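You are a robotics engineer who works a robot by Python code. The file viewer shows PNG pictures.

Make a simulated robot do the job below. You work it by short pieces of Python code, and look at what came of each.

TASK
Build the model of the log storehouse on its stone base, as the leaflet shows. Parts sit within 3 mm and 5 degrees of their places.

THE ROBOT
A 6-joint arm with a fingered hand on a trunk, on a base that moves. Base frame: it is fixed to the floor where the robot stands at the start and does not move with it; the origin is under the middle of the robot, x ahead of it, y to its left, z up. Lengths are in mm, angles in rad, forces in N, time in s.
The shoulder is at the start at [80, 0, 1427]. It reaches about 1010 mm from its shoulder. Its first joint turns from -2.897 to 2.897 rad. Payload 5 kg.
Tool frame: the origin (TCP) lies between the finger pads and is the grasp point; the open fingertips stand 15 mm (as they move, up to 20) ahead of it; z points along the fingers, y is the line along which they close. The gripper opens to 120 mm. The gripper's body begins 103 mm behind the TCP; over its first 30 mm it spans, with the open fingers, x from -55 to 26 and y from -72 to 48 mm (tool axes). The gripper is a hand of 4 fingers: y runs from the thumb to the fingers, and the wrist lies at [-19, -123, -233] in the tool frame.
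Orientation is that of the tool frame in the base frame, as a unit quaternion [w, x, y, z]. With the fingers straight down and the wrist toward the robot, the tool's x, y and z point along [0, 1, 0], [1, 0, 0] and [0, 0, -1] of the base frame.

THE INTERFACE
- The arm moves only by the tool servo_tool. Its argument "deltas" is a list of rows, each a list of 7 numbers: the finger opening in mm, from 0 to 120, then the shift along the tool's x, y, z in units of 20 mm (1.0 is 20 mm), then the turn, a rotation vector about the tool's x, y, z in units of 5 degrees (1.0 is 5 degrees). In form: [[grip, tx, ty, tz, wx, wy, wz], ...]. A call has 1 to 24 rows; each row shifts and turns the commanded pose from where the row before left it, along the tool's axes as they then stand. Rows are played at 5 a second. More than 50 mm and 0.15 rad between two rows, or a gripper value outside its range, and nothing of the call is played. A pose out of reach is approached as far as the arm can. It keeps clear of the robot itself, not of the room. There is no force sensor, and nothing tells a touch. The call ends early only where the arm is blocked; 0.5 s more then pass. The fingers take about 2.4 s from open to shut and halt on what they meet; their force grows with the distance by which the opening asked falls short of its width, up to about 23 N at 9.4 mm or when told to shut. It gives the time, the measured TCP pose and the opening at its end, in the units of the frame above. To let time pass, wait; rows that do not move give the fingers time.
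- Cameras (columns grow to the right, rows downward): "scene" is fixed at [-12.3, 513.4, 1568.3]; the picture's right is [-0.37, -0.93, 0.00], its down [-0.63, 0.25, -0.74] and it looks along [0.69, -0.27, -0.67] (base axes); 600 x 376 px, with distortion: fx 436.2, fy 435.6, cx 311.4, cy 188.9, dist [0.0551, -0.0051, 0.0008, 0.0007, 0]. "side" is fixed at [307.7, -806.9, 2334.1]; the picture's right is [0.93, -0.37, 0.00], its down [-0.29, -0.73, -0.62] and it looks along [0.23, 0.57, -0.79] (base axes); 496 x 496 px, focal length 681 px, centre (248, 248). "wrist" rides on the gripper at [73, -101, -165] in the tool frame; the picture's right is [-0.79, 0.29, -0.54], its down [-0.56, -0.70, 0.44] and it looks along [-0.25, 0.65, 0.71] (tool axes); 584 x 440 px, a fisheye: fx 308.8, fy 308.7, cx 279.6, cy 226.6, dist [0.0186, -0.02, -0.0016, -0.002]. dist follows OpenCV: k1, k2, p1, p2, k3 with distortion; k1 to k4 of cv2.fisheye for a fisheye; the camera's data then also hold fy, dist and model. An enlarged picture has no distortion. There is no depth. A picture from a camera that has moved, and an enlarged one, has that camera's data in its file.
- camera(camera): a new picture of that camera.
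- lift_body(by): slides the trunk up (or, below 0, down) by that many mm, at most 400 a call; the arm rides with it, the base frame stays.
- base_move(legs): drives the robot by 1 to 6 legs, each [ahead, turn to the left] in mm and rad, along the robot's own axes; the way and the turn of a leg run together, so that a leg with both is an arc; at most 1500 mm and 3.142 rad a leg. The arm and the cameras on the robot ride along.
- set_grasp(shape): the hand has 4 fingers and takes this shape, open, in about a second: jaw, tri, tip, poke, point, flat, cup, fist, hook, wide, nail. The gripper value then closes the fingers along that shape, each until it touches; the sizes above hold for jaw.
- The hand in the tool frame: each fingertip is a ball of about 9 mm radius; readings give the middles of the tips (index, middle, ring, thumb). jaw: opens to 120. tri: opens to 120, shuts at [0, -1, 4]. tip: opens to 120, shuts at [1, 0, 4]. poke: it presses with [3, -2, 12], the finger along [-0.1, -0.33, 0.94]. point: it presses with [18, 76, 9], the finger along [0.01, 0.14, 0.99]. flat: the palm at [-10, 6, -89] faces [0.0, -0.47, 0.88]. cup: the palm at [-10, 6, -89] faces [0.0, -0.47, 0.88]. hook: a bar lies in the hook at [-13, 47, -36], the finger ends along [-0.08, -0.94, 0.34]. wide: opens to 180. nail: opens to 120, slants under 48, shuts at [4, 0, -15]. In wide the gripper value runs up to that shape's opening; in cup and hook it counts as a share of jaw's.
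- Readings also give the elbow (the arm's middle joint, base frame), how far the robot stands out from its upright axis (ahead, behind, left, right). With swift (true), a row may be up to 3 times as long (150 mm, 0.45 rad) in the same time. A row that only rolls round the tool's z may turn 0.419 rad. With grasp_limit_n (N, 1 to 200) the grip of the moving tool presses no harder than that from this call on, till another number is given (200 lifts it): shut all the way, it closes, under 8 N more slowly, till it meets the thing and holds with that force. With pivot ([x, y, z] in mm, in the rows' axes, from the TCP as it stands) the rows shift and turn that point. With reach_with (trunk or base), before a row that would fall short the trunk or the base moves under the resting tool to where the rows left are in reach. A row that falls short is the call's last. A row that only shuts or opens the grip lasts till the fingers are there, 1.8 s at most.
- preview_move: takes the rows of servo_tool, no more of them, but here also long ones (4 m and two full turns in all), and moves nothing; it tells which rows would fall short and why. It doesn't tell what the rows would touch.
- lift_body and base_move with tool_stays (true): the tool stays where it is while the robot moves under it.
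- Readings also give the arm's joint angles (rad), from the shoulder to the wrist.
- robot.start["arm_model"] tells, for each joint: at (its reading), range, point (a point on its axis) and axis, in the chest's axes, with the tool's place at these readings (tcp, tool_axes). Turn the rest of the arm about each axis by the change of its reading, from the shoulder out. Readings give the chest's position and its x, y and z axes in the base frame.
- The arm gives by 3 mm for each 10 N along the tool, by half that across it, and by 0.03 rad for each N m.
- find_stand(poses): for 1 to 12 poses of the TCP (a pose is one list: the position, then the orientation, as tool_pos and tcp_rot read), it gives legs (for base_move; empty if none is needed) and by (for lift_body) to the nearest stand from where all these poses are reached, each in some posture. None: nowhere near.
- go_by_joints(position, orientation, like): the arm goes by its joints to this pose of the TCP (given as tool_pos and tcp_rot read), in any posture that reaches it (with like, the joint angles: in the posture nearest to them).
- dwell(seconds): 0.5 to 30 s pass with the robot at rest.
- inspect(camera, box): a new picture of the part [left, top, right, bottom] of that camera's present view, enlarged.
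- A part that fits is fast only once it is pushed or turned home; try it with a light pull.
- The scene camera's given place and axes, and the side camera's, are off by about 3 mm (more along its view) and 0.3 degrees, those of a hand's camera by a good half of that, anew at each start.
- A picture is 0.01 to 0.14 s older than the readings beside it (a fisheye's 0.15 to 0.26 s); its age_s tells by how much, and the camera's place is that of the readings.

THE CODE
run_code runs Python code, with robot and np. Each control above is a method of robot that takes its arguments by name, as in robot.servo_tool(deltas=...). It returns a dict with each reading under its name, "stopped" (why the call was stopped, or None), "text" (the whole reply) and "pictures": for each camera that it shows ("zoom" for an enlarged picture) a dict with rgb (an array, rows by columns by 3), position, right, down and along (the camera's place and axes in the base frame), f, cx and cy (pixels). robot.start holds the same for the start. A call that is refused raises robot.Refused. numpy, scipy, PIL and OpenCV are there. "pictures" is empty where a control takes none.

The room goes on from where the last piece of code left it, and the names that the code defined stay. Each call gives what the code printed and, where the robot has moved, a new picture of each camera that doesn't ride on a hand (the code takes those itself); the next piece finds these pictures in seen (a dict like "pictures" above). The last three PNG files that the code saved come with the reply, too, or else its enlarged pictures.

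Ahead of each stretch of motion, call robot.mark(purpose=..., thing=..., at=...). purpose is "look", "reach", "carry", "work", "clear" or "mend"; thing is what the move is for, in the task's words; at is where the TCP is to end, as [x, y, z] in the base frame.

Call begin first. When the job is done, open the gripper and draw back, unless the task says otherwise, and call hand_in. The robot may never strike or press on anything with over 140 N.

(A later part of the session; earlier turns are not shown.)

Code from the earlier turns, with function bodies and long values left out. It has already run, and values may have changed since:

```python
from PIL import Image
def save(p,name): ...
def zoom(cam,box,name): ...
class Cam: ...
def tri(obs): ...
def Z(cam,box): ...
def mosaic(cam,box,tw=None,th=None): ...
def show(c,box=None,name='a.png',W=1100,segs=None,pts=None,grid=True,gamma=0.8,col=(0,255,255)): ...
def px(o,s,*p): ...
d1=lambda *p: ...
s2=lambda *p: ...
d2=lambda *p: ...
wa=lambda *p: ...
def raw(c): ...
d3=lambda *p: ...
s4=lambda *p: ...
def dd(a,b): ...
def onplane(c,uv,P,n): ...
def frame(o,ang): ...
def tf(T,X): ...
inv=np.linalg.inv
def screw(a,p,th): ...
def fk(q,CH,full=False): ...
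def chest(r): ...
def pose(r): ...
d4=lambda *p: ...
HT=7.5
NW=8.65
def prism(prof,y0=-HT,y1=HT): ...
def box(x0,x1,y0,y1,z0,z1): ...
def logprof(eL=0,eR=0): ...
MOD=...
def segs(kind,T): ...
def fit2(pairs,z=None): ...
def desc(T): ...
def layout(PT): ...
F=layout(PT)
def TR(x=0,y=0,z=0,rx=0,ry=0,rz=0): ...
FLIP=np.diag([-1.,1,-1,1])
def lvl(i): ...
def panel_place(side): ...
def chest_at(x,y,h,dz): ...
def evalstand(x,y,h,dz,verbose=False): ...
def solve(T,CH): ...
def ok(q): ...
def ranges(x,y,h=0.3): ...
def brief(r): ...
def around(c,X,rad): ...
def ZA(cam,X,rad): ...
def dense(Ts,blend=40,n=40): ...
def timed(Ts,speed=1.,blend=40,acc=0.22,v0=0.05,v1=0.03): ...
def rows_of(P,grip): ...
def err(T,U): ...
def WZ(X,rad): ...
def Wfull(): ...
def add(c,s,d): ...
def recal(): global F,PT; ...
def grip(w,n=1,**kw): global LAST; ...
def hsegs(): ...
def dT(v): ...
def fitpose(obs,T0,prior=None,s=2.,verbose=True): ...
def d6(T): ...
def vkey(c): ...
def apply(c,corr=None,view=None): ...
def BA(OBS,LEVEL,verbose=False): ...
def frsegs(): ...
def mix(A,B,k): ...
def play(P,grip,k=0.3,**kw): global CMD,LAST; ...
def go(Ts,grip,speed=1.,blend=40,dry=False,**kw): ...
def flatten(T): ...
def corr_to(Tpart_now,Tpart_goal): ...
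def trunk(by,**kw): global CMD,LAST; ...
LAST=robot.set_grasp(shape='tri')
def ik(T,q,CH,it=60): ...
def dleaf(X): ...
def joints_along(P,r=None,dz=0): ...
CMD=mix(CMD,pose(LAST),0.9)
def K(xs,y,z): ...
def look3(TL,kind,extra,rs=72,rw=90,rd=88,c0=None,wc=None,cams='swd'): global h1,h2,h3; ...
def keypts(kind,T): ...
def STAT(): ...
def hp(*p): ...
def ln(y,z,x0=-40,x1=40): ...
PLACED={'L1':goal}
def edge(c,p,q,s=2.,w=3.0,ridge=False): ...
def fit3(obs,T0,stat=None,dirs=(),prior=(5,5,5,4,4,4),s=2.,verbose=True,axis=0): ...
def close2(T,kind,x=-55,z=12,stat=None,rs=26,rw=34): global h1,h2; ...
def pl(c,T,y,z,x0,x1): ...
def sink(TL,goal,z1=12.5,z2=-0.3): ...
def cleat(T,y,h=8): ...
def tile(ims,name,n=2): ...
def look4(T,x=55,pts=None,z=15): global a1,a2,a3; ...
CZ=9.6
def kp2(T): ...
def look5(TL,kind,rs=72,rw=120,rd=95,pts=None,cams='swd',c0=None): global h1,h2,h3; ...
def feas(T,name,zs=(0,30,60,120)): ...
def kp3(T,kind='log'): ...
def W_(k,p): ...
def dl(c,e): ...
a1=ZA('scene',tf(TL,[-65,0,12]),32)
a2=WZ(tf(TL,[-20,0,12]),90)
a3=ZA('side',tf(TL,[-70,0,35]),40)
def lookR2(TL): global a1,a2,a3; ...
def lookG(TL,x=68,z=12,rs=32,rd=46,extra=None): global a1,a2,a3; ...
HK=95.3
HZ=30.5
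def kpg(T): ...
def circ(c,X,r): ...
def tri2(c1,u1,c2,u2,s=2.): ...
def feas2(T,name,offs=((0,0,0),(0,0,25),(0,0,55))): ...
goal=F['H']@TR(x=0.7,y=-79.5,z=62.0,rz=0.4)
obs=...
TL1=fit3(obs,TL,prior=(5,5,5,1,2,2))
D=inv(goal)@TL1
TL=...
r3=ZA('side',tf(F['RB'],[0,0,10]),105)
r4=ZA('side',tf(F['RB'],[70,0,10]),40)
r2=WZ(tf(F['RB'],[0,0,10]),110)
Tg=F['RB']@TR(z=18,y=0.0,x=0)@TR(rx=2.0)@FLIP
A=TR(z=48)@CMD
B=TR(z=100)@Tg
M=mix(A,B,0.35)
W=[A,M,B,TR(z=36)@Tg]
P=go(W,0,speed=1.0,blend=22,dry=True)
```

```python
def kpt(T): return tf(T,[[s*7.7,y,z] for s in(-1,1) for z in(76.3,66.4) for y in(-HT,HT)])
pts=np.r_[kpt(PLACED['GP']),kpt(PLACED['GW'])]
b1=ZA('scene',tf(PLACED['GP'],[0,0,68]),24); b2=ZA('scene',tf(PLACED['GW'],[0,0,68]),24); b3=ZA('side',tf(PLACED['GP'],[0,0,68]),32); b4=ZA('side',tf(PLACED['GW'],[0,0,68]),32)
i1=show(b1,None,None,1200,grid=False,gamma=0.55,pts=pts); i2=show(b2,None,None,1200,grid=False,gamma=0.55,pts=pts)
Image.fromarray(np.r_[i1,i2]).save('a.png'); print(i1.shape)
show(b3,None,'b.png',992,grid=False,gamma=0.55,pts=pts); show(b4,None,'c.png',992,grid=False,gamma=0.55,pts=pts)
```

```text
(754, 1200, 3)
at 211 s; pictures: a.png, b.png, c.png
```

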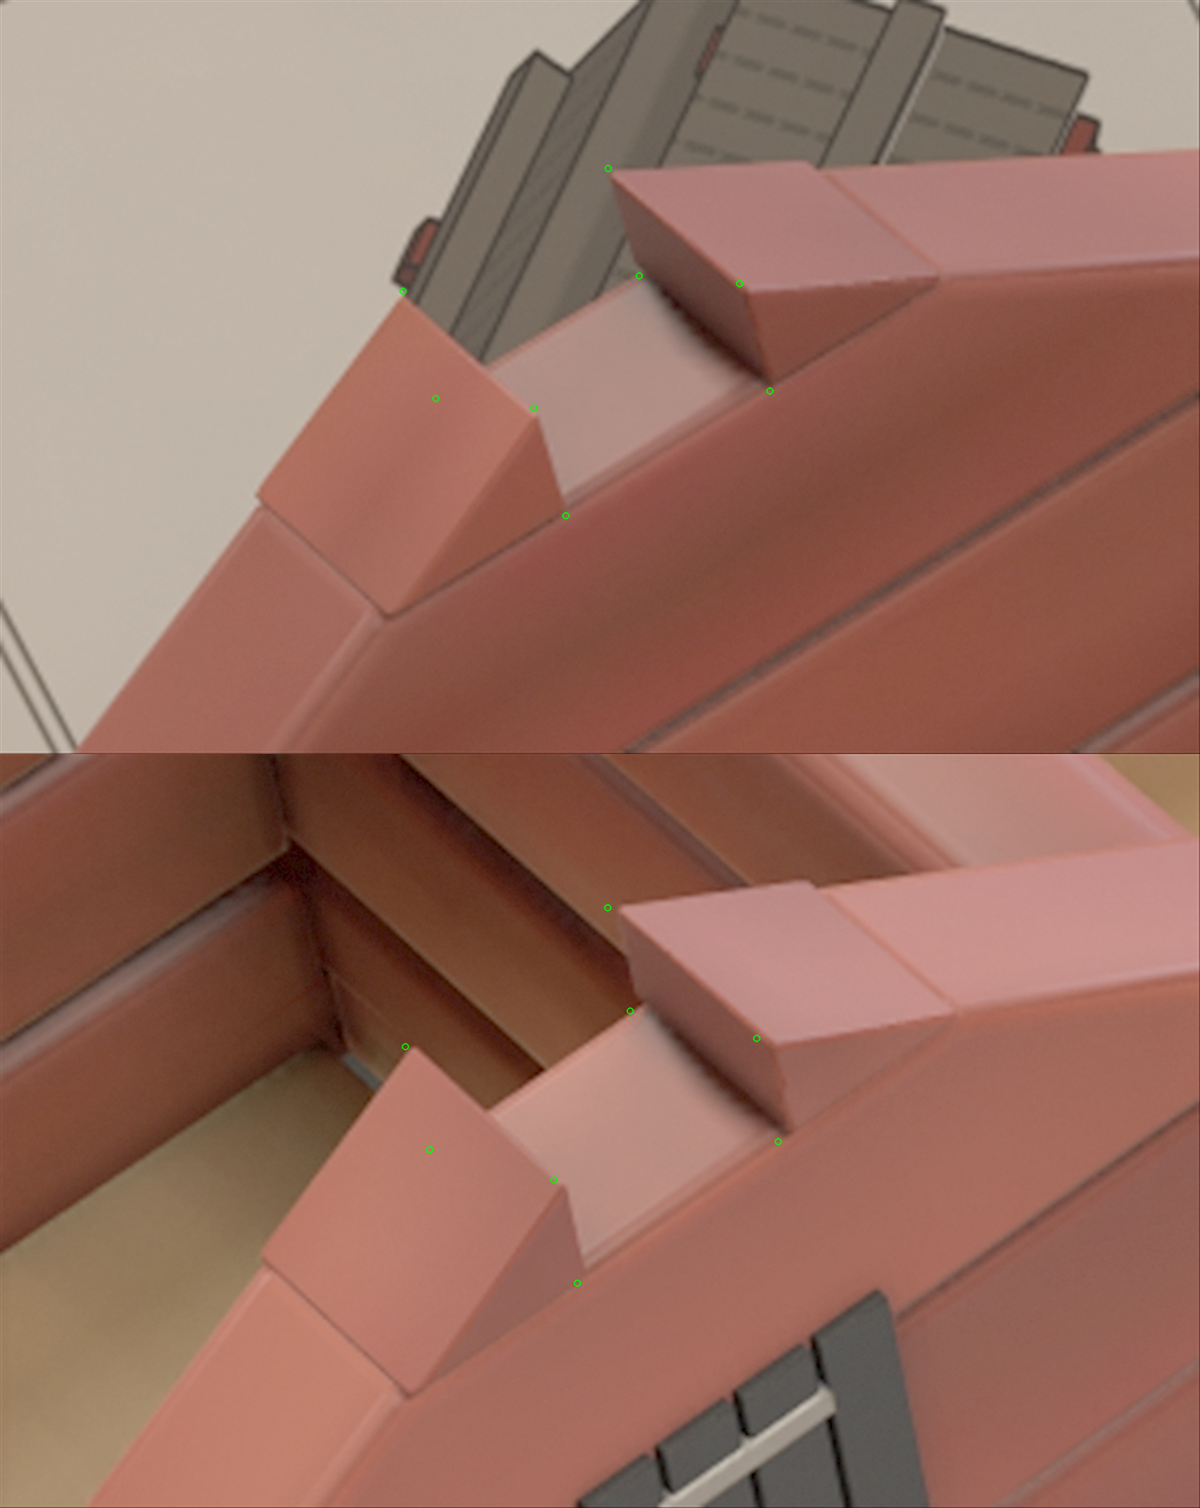

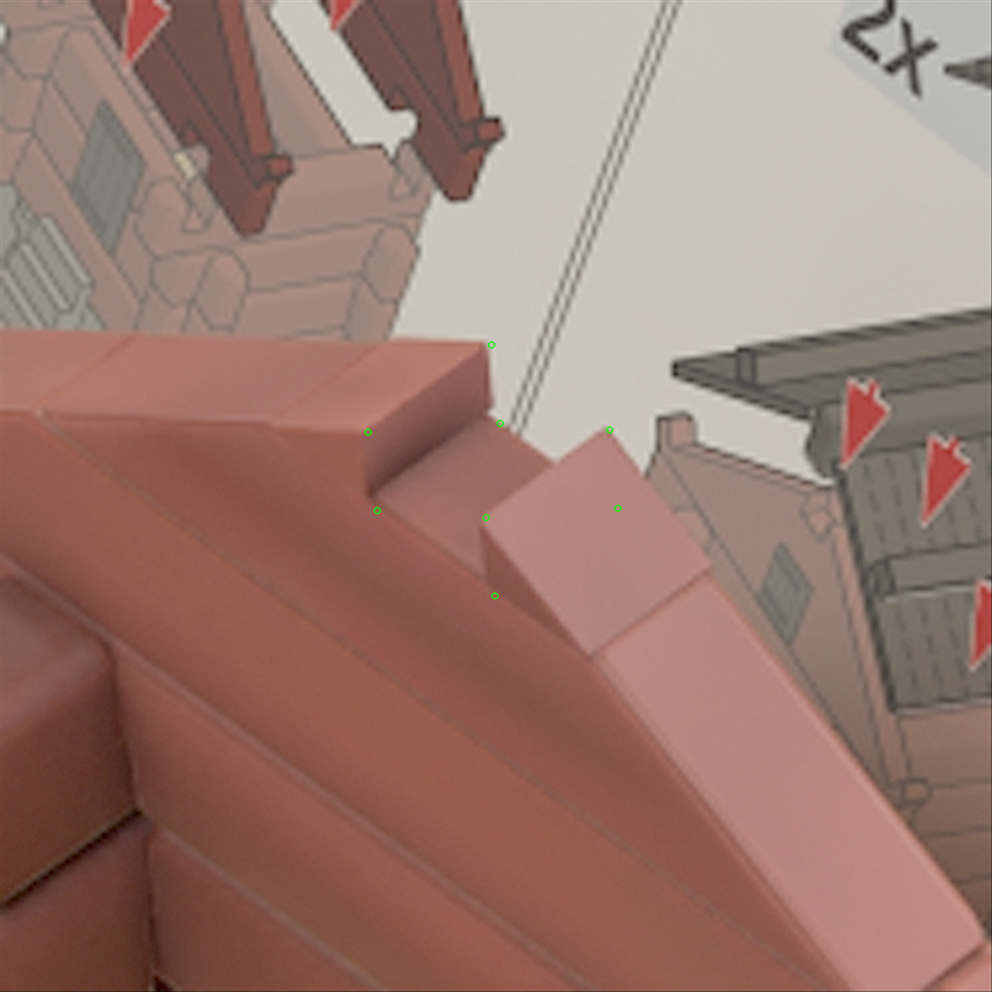

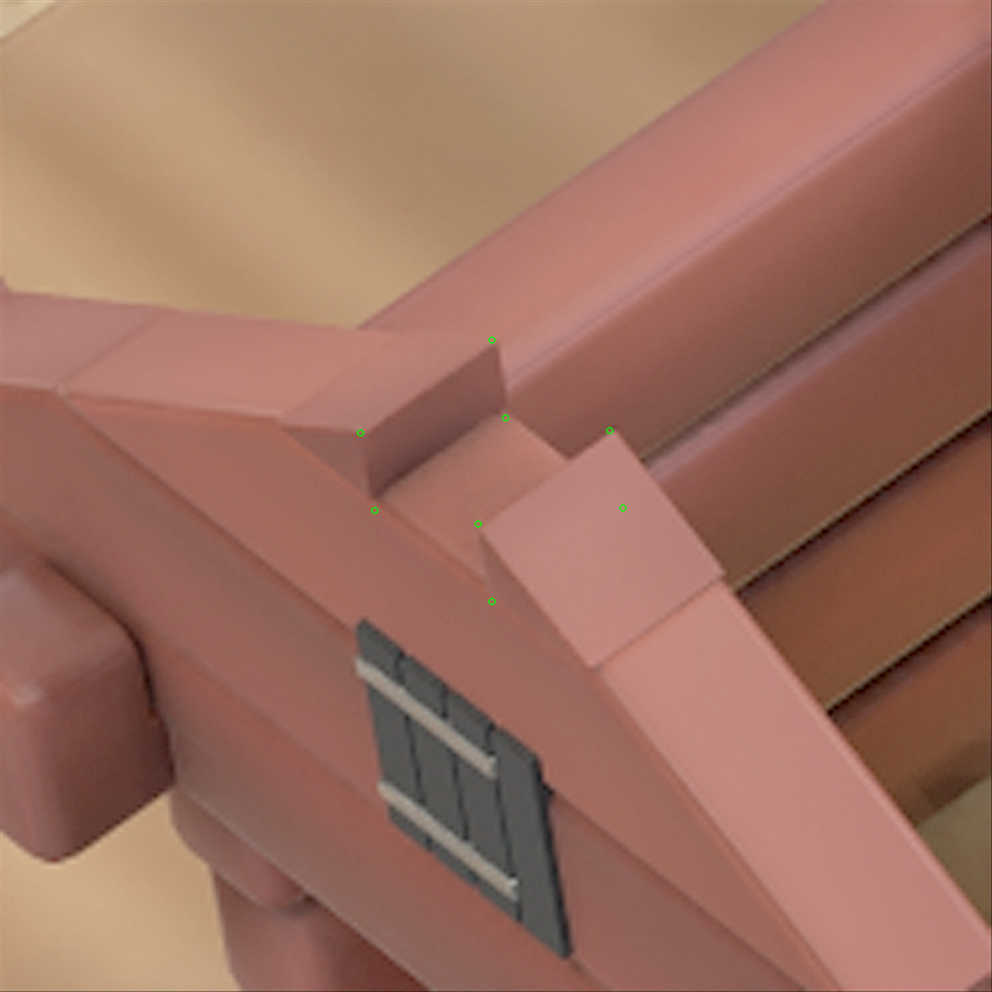

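```python
Hi=inv(F['H'])
PK={}
for nm,(cs,cd,L) in {'GP':(b1,b3,[((403,295),(487,342)),((539,415),(362,431)),((610,171),(609,430)),((748,292),(482,522)),((567,507),(371,497))]),
  'GW':(b2,b4,[((412,293),(497,342)),((565,432),(363,432)),((620,153),(616,433)),((775,292),(482,528)),((586,518),(374,499))])}.items():
    X=[]
    for u,v in L:
        x,e=tri2(cs,u,cd,v); X.append(tf(Hi,x)); print(nm,X[-1].round(2),round(e,2))
    PK[nm]=np.mean(X[:4],0); print(' centre',PK[nm])
hk=[]
for k in ('GP','GW'):
    for s in (-1,1):
        c0=tf(PLACED[k],[s*88,0,28]); hk.append((k,s,ZA('scene',c0,16),ZA('side',c0,24)))
ims=[show(h[2],None,None,600,grid=False,gamma=0.55,pts=kpg(PLACED[h[0]])) for h in hk]; tile(ims,'a.png'); print(ims[0].shape)
ims=[show(h[3],None,None,496,grid=False,gamma=0.55,pts=kpg(PLACED[h[0]])) for h in hk]; tile(ims,'b.png')
```

```text
GP [ -7.31  62.63 138.26] 0.3
GP [ -7.09  47.31 138.24] 0.45
GP [  8.36  62.97 137.97] 0.17
GP [  8.53  47.44 137.81] 0.28
GP [ -7.07  47.39 129.77] 0.6
 centre [  0.62  55.09 138.07]
GW [ -6.65 -71.93 137.96] 0.36
GW [ -6.67 -87.25 138.11] 0.92
GW [  9.02 -71.96 138.07] 0.57
GW [  9.07 -87.35 137.87] 0.98
GW [ -6.59 -87.38 129.82] 0.77
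 centre [  1.2  -79.62 138.  ]
(377, 600, 3)
at 211 s; pictures: a.png, b.png
```

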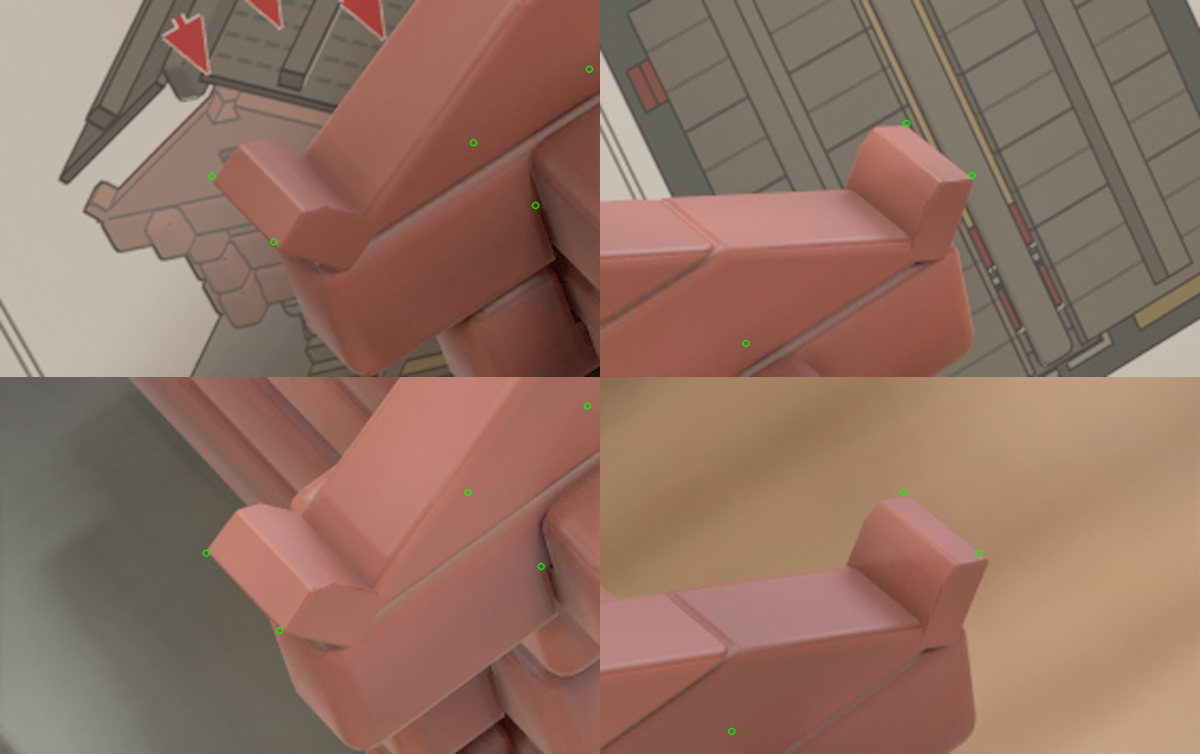

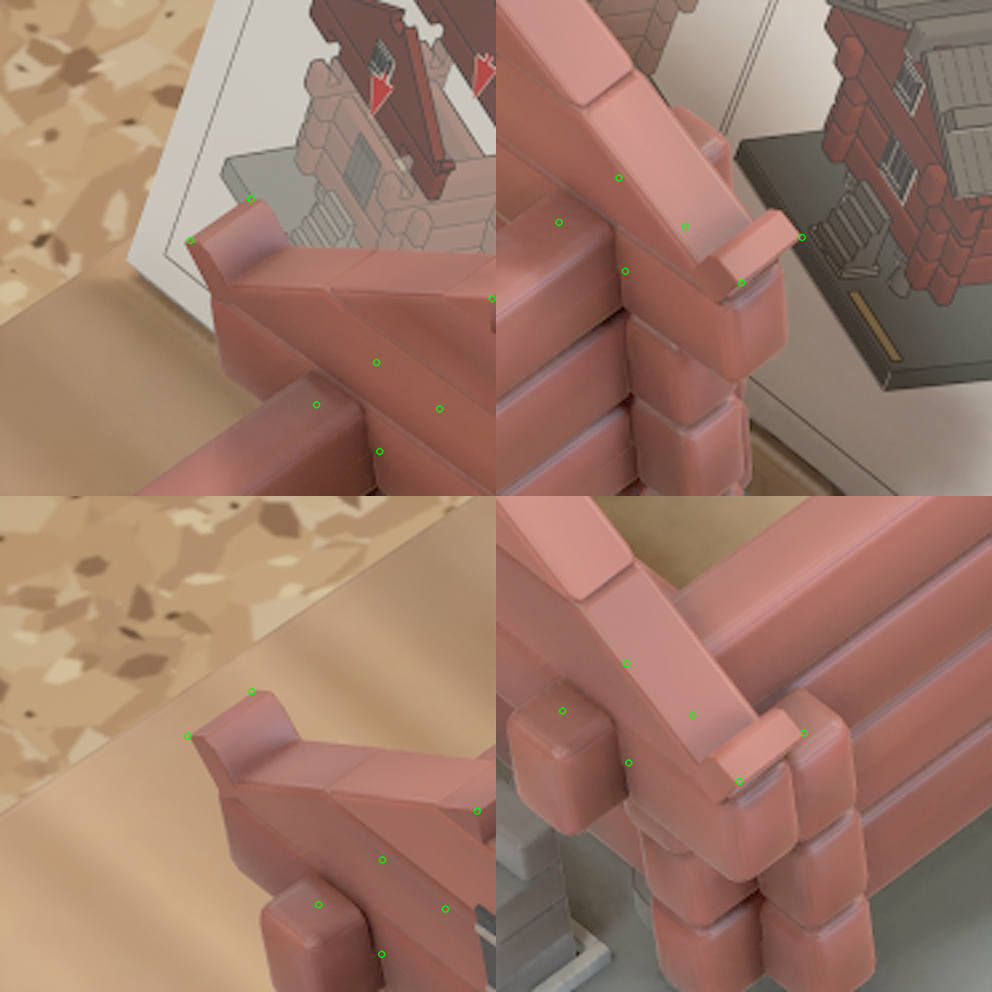

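```python
def onpl(c,u,T,y,s=1.):
    Ti=inv(T); o=tf(Ti,c.C); d=Ti[:3,:3]@c.ray(np.array(u)/s)[0]; return o+d*(y-o[1])/d[1]
PLACED['GP']=F['H']@TR(x=0.62,y=55.1,z=61.75,rz=0.4); PLACED['GW']=F['H']@TR(x=1.2,y=-79.6,z=61.7,rz=0.1)
for i,(u,v) in {0:((365,214),(228,288)),2:((377,210),(236,289))}.items():
    x,e=tri2(hk[i][2],u,hk[i][3],v,1.); print(hk[i][:2],tf(inv(PLACED[hk[i][0]]),x).round(2),e)
for i,L in {0:[((365,214),-HT),((306,161),HT),((302,212),-HT),((322,206),-HT),((277,247),-HT)],1:[((312,241),-HT),((248,190),HT),((345,183),-HT),((330,196),-HT),((373,181),-HT)],2:[((377,210),-HT),((307,142),HT)],3:[((322,249),-HT),((247,190),HT)]}.items():
    print(hk[i][:2],[onpl(hk[i][2],u,PLACED[hk[i][0]],y).round(1) for u,y in L])
print('wedge foot',onpl(b1,(388,617),PLACED['GP'],-HT,2),onpl(b1,(938,278),PLACED['GP'],-HT,2))
go([Tg],25,speed=0.22,k=0.1)
print(d6(inv(F['RB'])@pose(LAST)))
grip(0,grasp_limit_n=8)
def kpr(T): return tf(T,[[x,y,z] for x in (-92.5,92.5) for y in (-6.5,6.5) for z in (0,22)]+[[s*67.5+d,y,0.3] for s in(-1,1) for d in(-NW,NW) for y in(-6.5,6.5)])
look5(F['RB'],'ridge',rs=72,rd=105,pts=kpr(F['RB']),c0=tf(F['RB'],[0,0,15]),cams='sd')
```

```text
('GP', -1) [-84.    -8.21  26.79] 0.19750740203275358
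('GW', -1) [-83.56  -7.72  26.51] 0.4436458377133947
('GP', -1) [array([-83.8,  -7.5,  26.2]), array([-84. ,   7.5,  24. ]), array([-90.8,  -7.5,  32.7]), array([-88.3,  -7.5,  31.7]), array([-95.2,  -7.5,  29.7])]
('GP', 1) [array([84. , -7.5, 26. ]), array([84.1,  7.5, 25.6]), array([90.9, -7.5, 32.5]), array([88.2, -7.5, 31.9]), array([95.2, -7.5, 29.7])]
('GW', -1) [array([-83.4,  -7.5,  25.8]), array([-83.4,   7.5,  24.1])]
('GW', 1) [array([84.1, -7.5, 25.8]), array([84.1,  7.5, 25.2])]
wedge foot [-20.8   -7.5   67.39] [20.72 -7.5  67.62]
rows 5 unreached 0 elbow 1.63..1.75 pitch -0.91..-0.80 roll 0.11..0.12 leaflet 197
t 212.1 stop None pos [707.9, 155.8, 774.8] w 24.9 q [-0.363, -0.173, 0.0, 1.646, -0.089, -0.796, 0.138] trunk [-762.0, 78.0] base [220.5, 3.2, -0.006]
  tips [[12.5, 20.6, 5.0], [-12.0, 21.1, 5.2], [-33.2, -7.3, -65.8], [0.0, -23.5, 2.8]]
  off aim: dp [ 1.36  0.12 -0.47] drot(deg) [-0.01 -0.04  0.07]
xyz [ 0.23  1.35 17.53] rxyz [ 177.96    0.02 -179.93]
t 213.6 stop None pos [707.6, 155.5, 774.6] w 10.1 q [-0.361, -0.173, 0.0, 1.646, -0.087, -0.794, 0.138] trunk [-762.0, 78.0] base [220.5, 3.2, -0.006]
  tips [[11.5, 12.9, 3.7], [-10.6, 12.5, 4.2], [-32.7, -7.8, -72.4], [0.2, -15.1, 3.3]]
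at 214 s; pictures: scene, side, a.png, c.png
```

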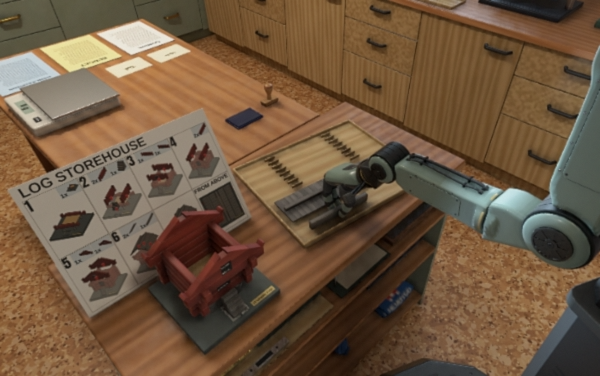

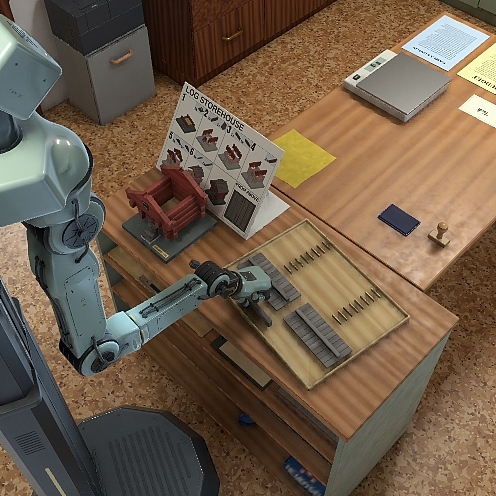

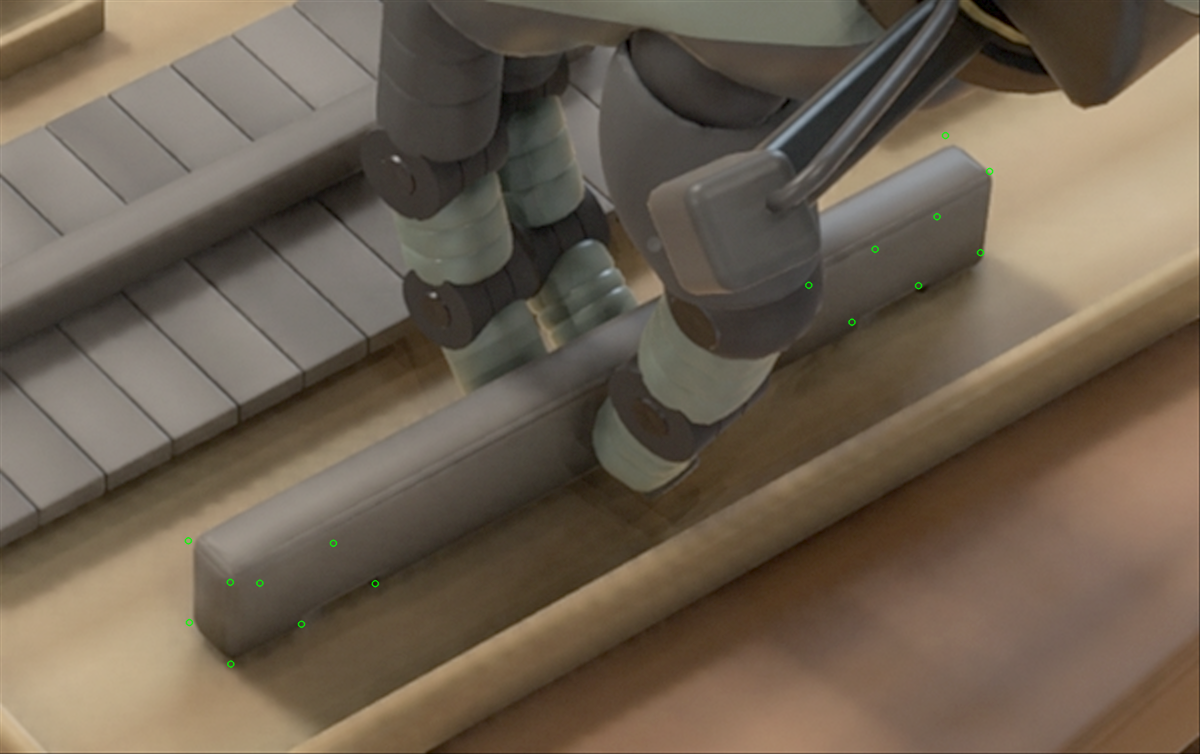

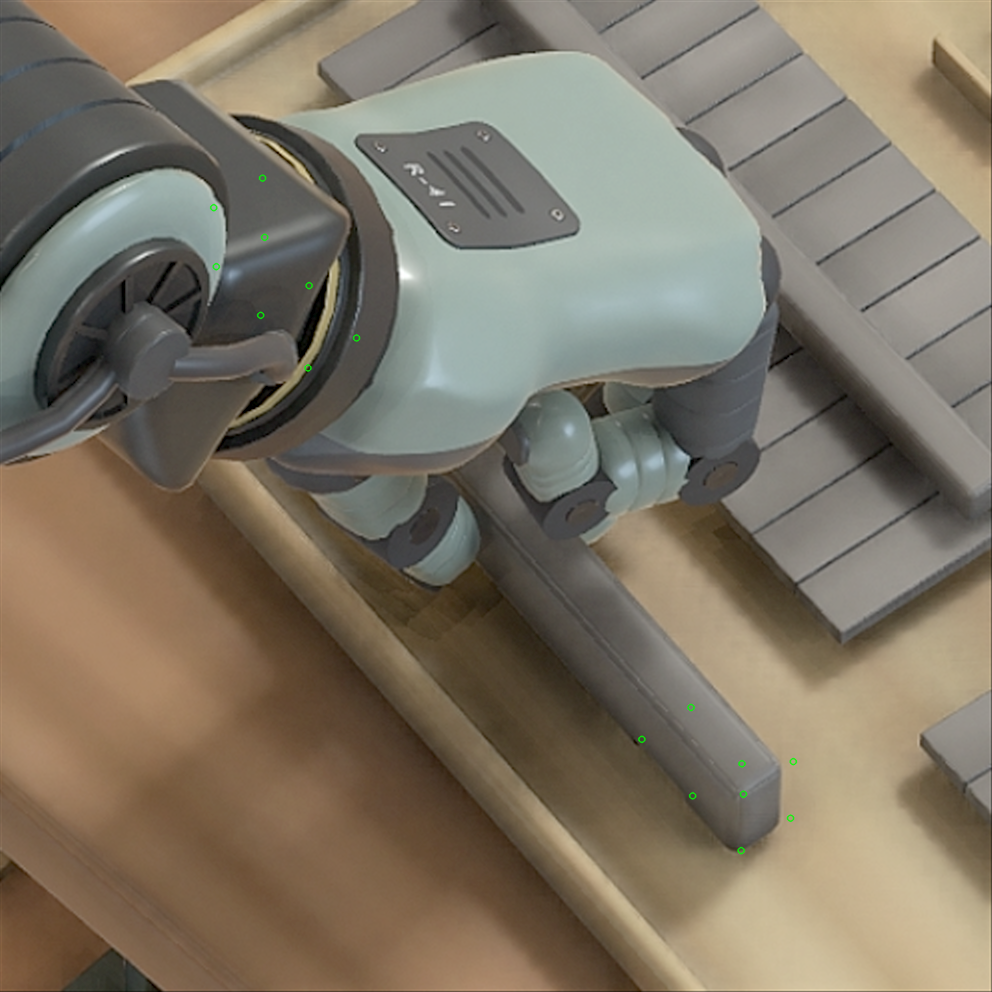

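```python
TL=F['RB']@TR(y=-0.8,rz=-0.6)
INH=inv(CMD)@TL; HELD=('ridge',INH); print(d6(INH))
goal=F['H']@TR(x=0.9,y=-12.26,z=129.5,rz=90.25); Tp=goal@inv(INH); print(d6(Tp))
B=TR(z=42)@Tp; A=CMD.copy(); A[2,3]=B[2,3]-25
M=mix(A,B,0.35); M[2,3]=B[2,3]+3
W=[A,M,B,TR(z=20)@Tp]
P=go(W,0,speed=0.9,blend=70,dry=True)
for T in P: print(tf(inv(F['H'])@T@INH,[0,0,-2.7]).round(0),end=' ')
robot.mark(purpose='carry',thing='ridge beam',at=[float(v) for v in Tp[:3,3]])
play(P,0,k=0.1)
TL=CMD@INH
look5(TL,'ridge',rs=90,rd=120,rw=110,pts=np.r_[kpr(TL),kpt(PLACED['GP']),kpt(PLACED['GW'])],c0=tf(TL,[0,0,0]))
```

```text
xyz [ 0.02 -1.56 17.91] rxyz [ 178.      0.02 -179.39]
xyz [591.59 508.96 953.22] rxyz [ 178.     0.  -155.4]
rows 24 unreached 0 elbow 1.44..2.17 pitch -1.62..-0.80 roll -1.07..0.12 leaflet 124
[369. -50. -51.] [369. -50. -43.] [369. -50. -26.] [369. -50.   1.] [369. -50.  38.] [369. -50.  78.] [363. -49. 117.] [341. -47. 146.] [316. -45. 155.] [291. -42. 161.] [266. -40. 166.] [241. -37. 169.] [216. -35. 171.] [191. -32. 171.] [166. -29. 171.] [142. -27. 171.] [117. -24. 170.] [ 92. -22. 170.] [ 68. -19. 170.] [ 47. -17. 169.] [ 30. -15. 168.] [ 17. -14. 165.] [  7. -13. 159.] [  1. -12. 151.] [  1. -12. 147.] t 218.7 stop None pos [591.1, 507.7, 973.3] w 10.1 q [-0.836, 0.429, 0.0, 1.47, 0.62, -1.59, -1.052] trunk [-762.0, 78.0] base [220.5, 3.2, -0.006]
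  tips [[11.5, 12.9, 3.7], [-11.5, 13.1, 5.3], [-32.2, -4.9, -78.2], [0.2, -15.1, 3.3]]
  off aim: dp [-0.49 -1.26  0.08] drot(deg) [-0.2   0.35 -0.22]
at 219 s; pictures: scene, side, a.png, b.png, c.png
```

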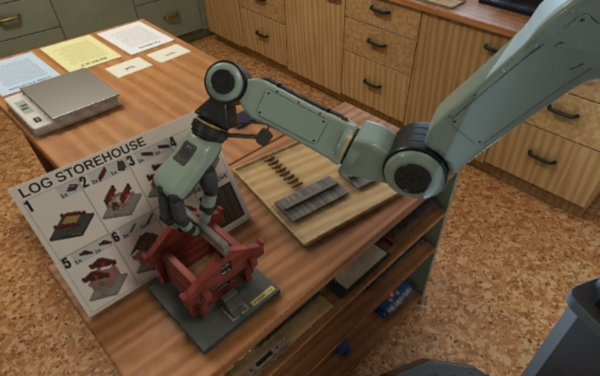

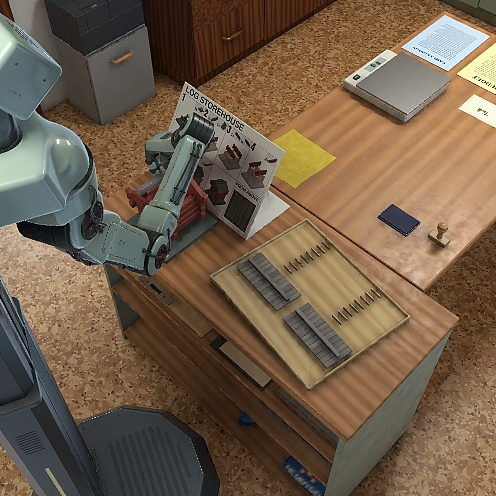

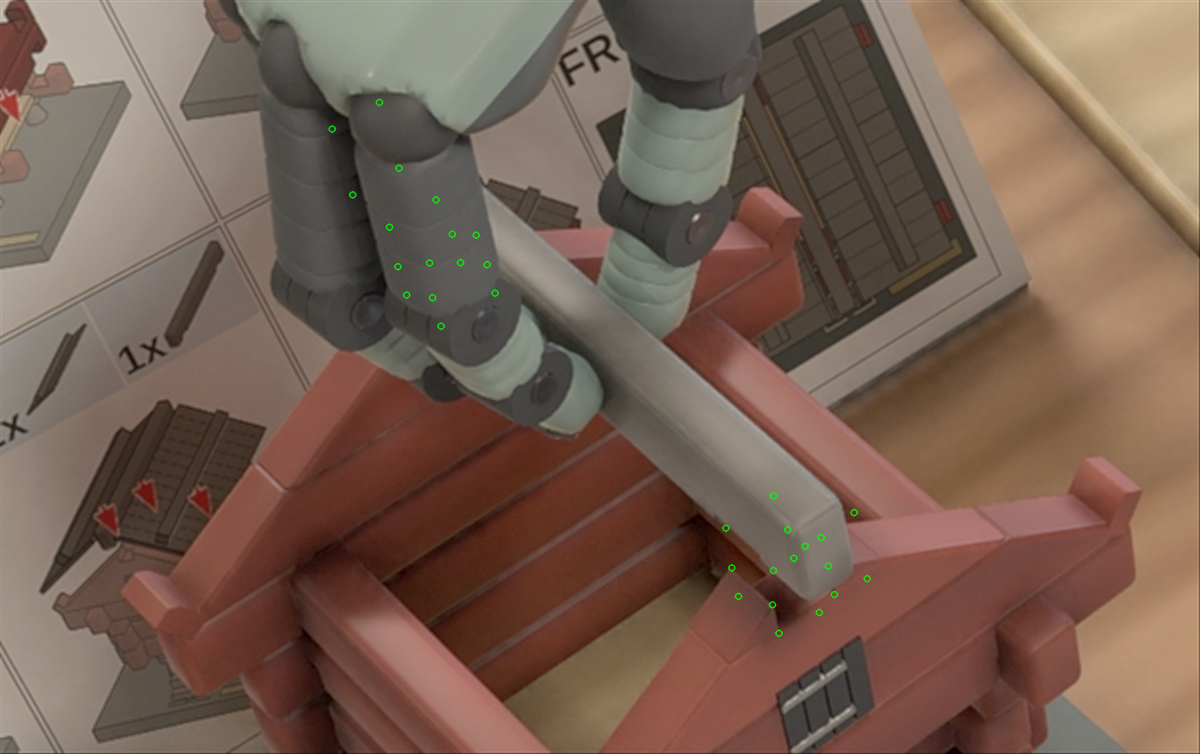

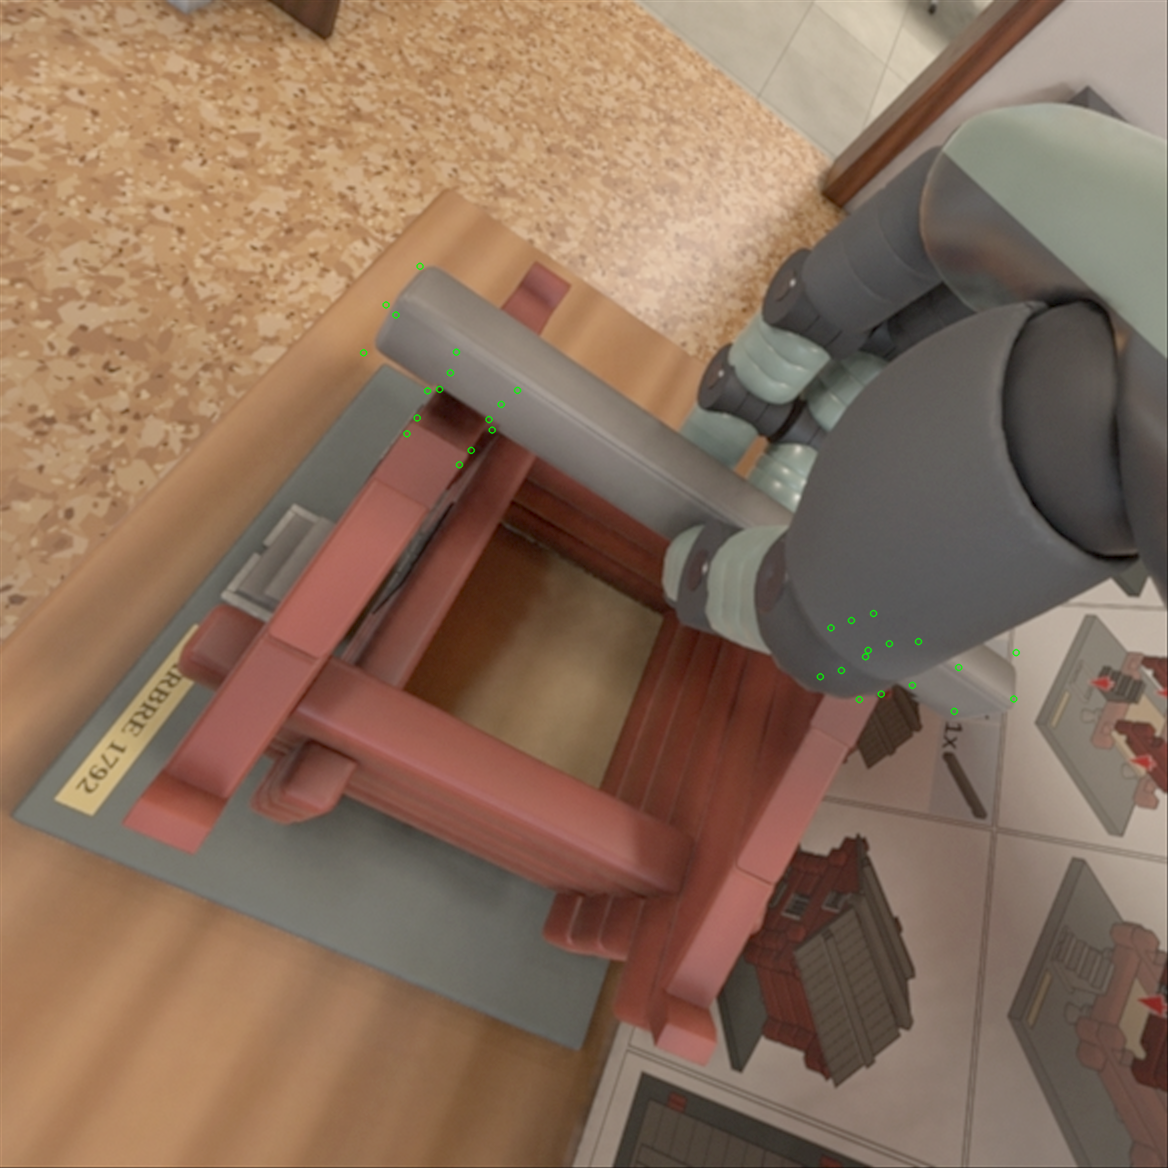

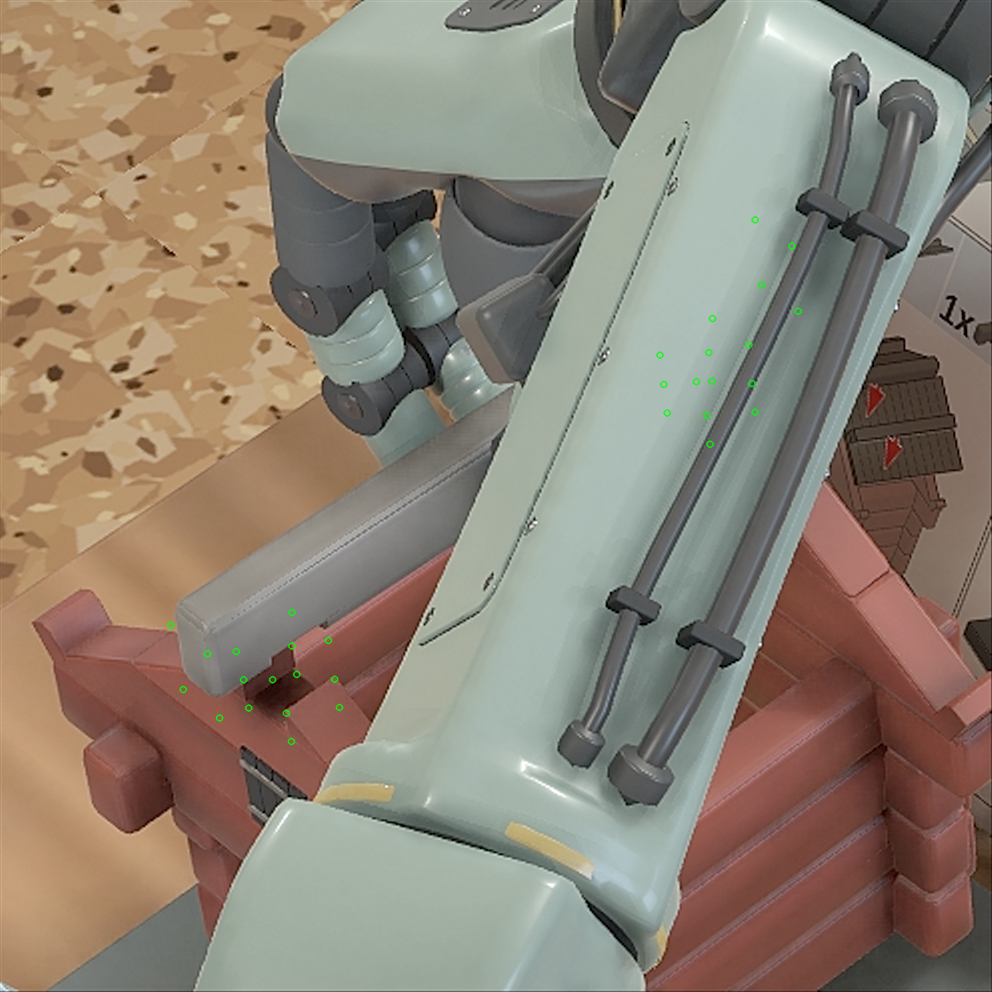

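```python
pts=np.r_[kpt(PLACED['GP']),kpt(PLACED['GW'])]
a1=ZA('scene',tf(TL,[-60,0,3]),38); a2=WZ(tf(TL,[-55,0,3]),48); a3=ZA('side',tf(TL,[-58,0,3]),45)
show(a1,None,'a.png',1200,grid=False,pts=pts,gamma=0.55); show(a2,None,'b.png',1168,grid=False,pts=pts,gamma=0.55); show(a3,None,'c.png',992,grid=False,pts=pts,gamma=0.55)
```

```text
at 219 s; pictures: a.png, b.png, c.png
```

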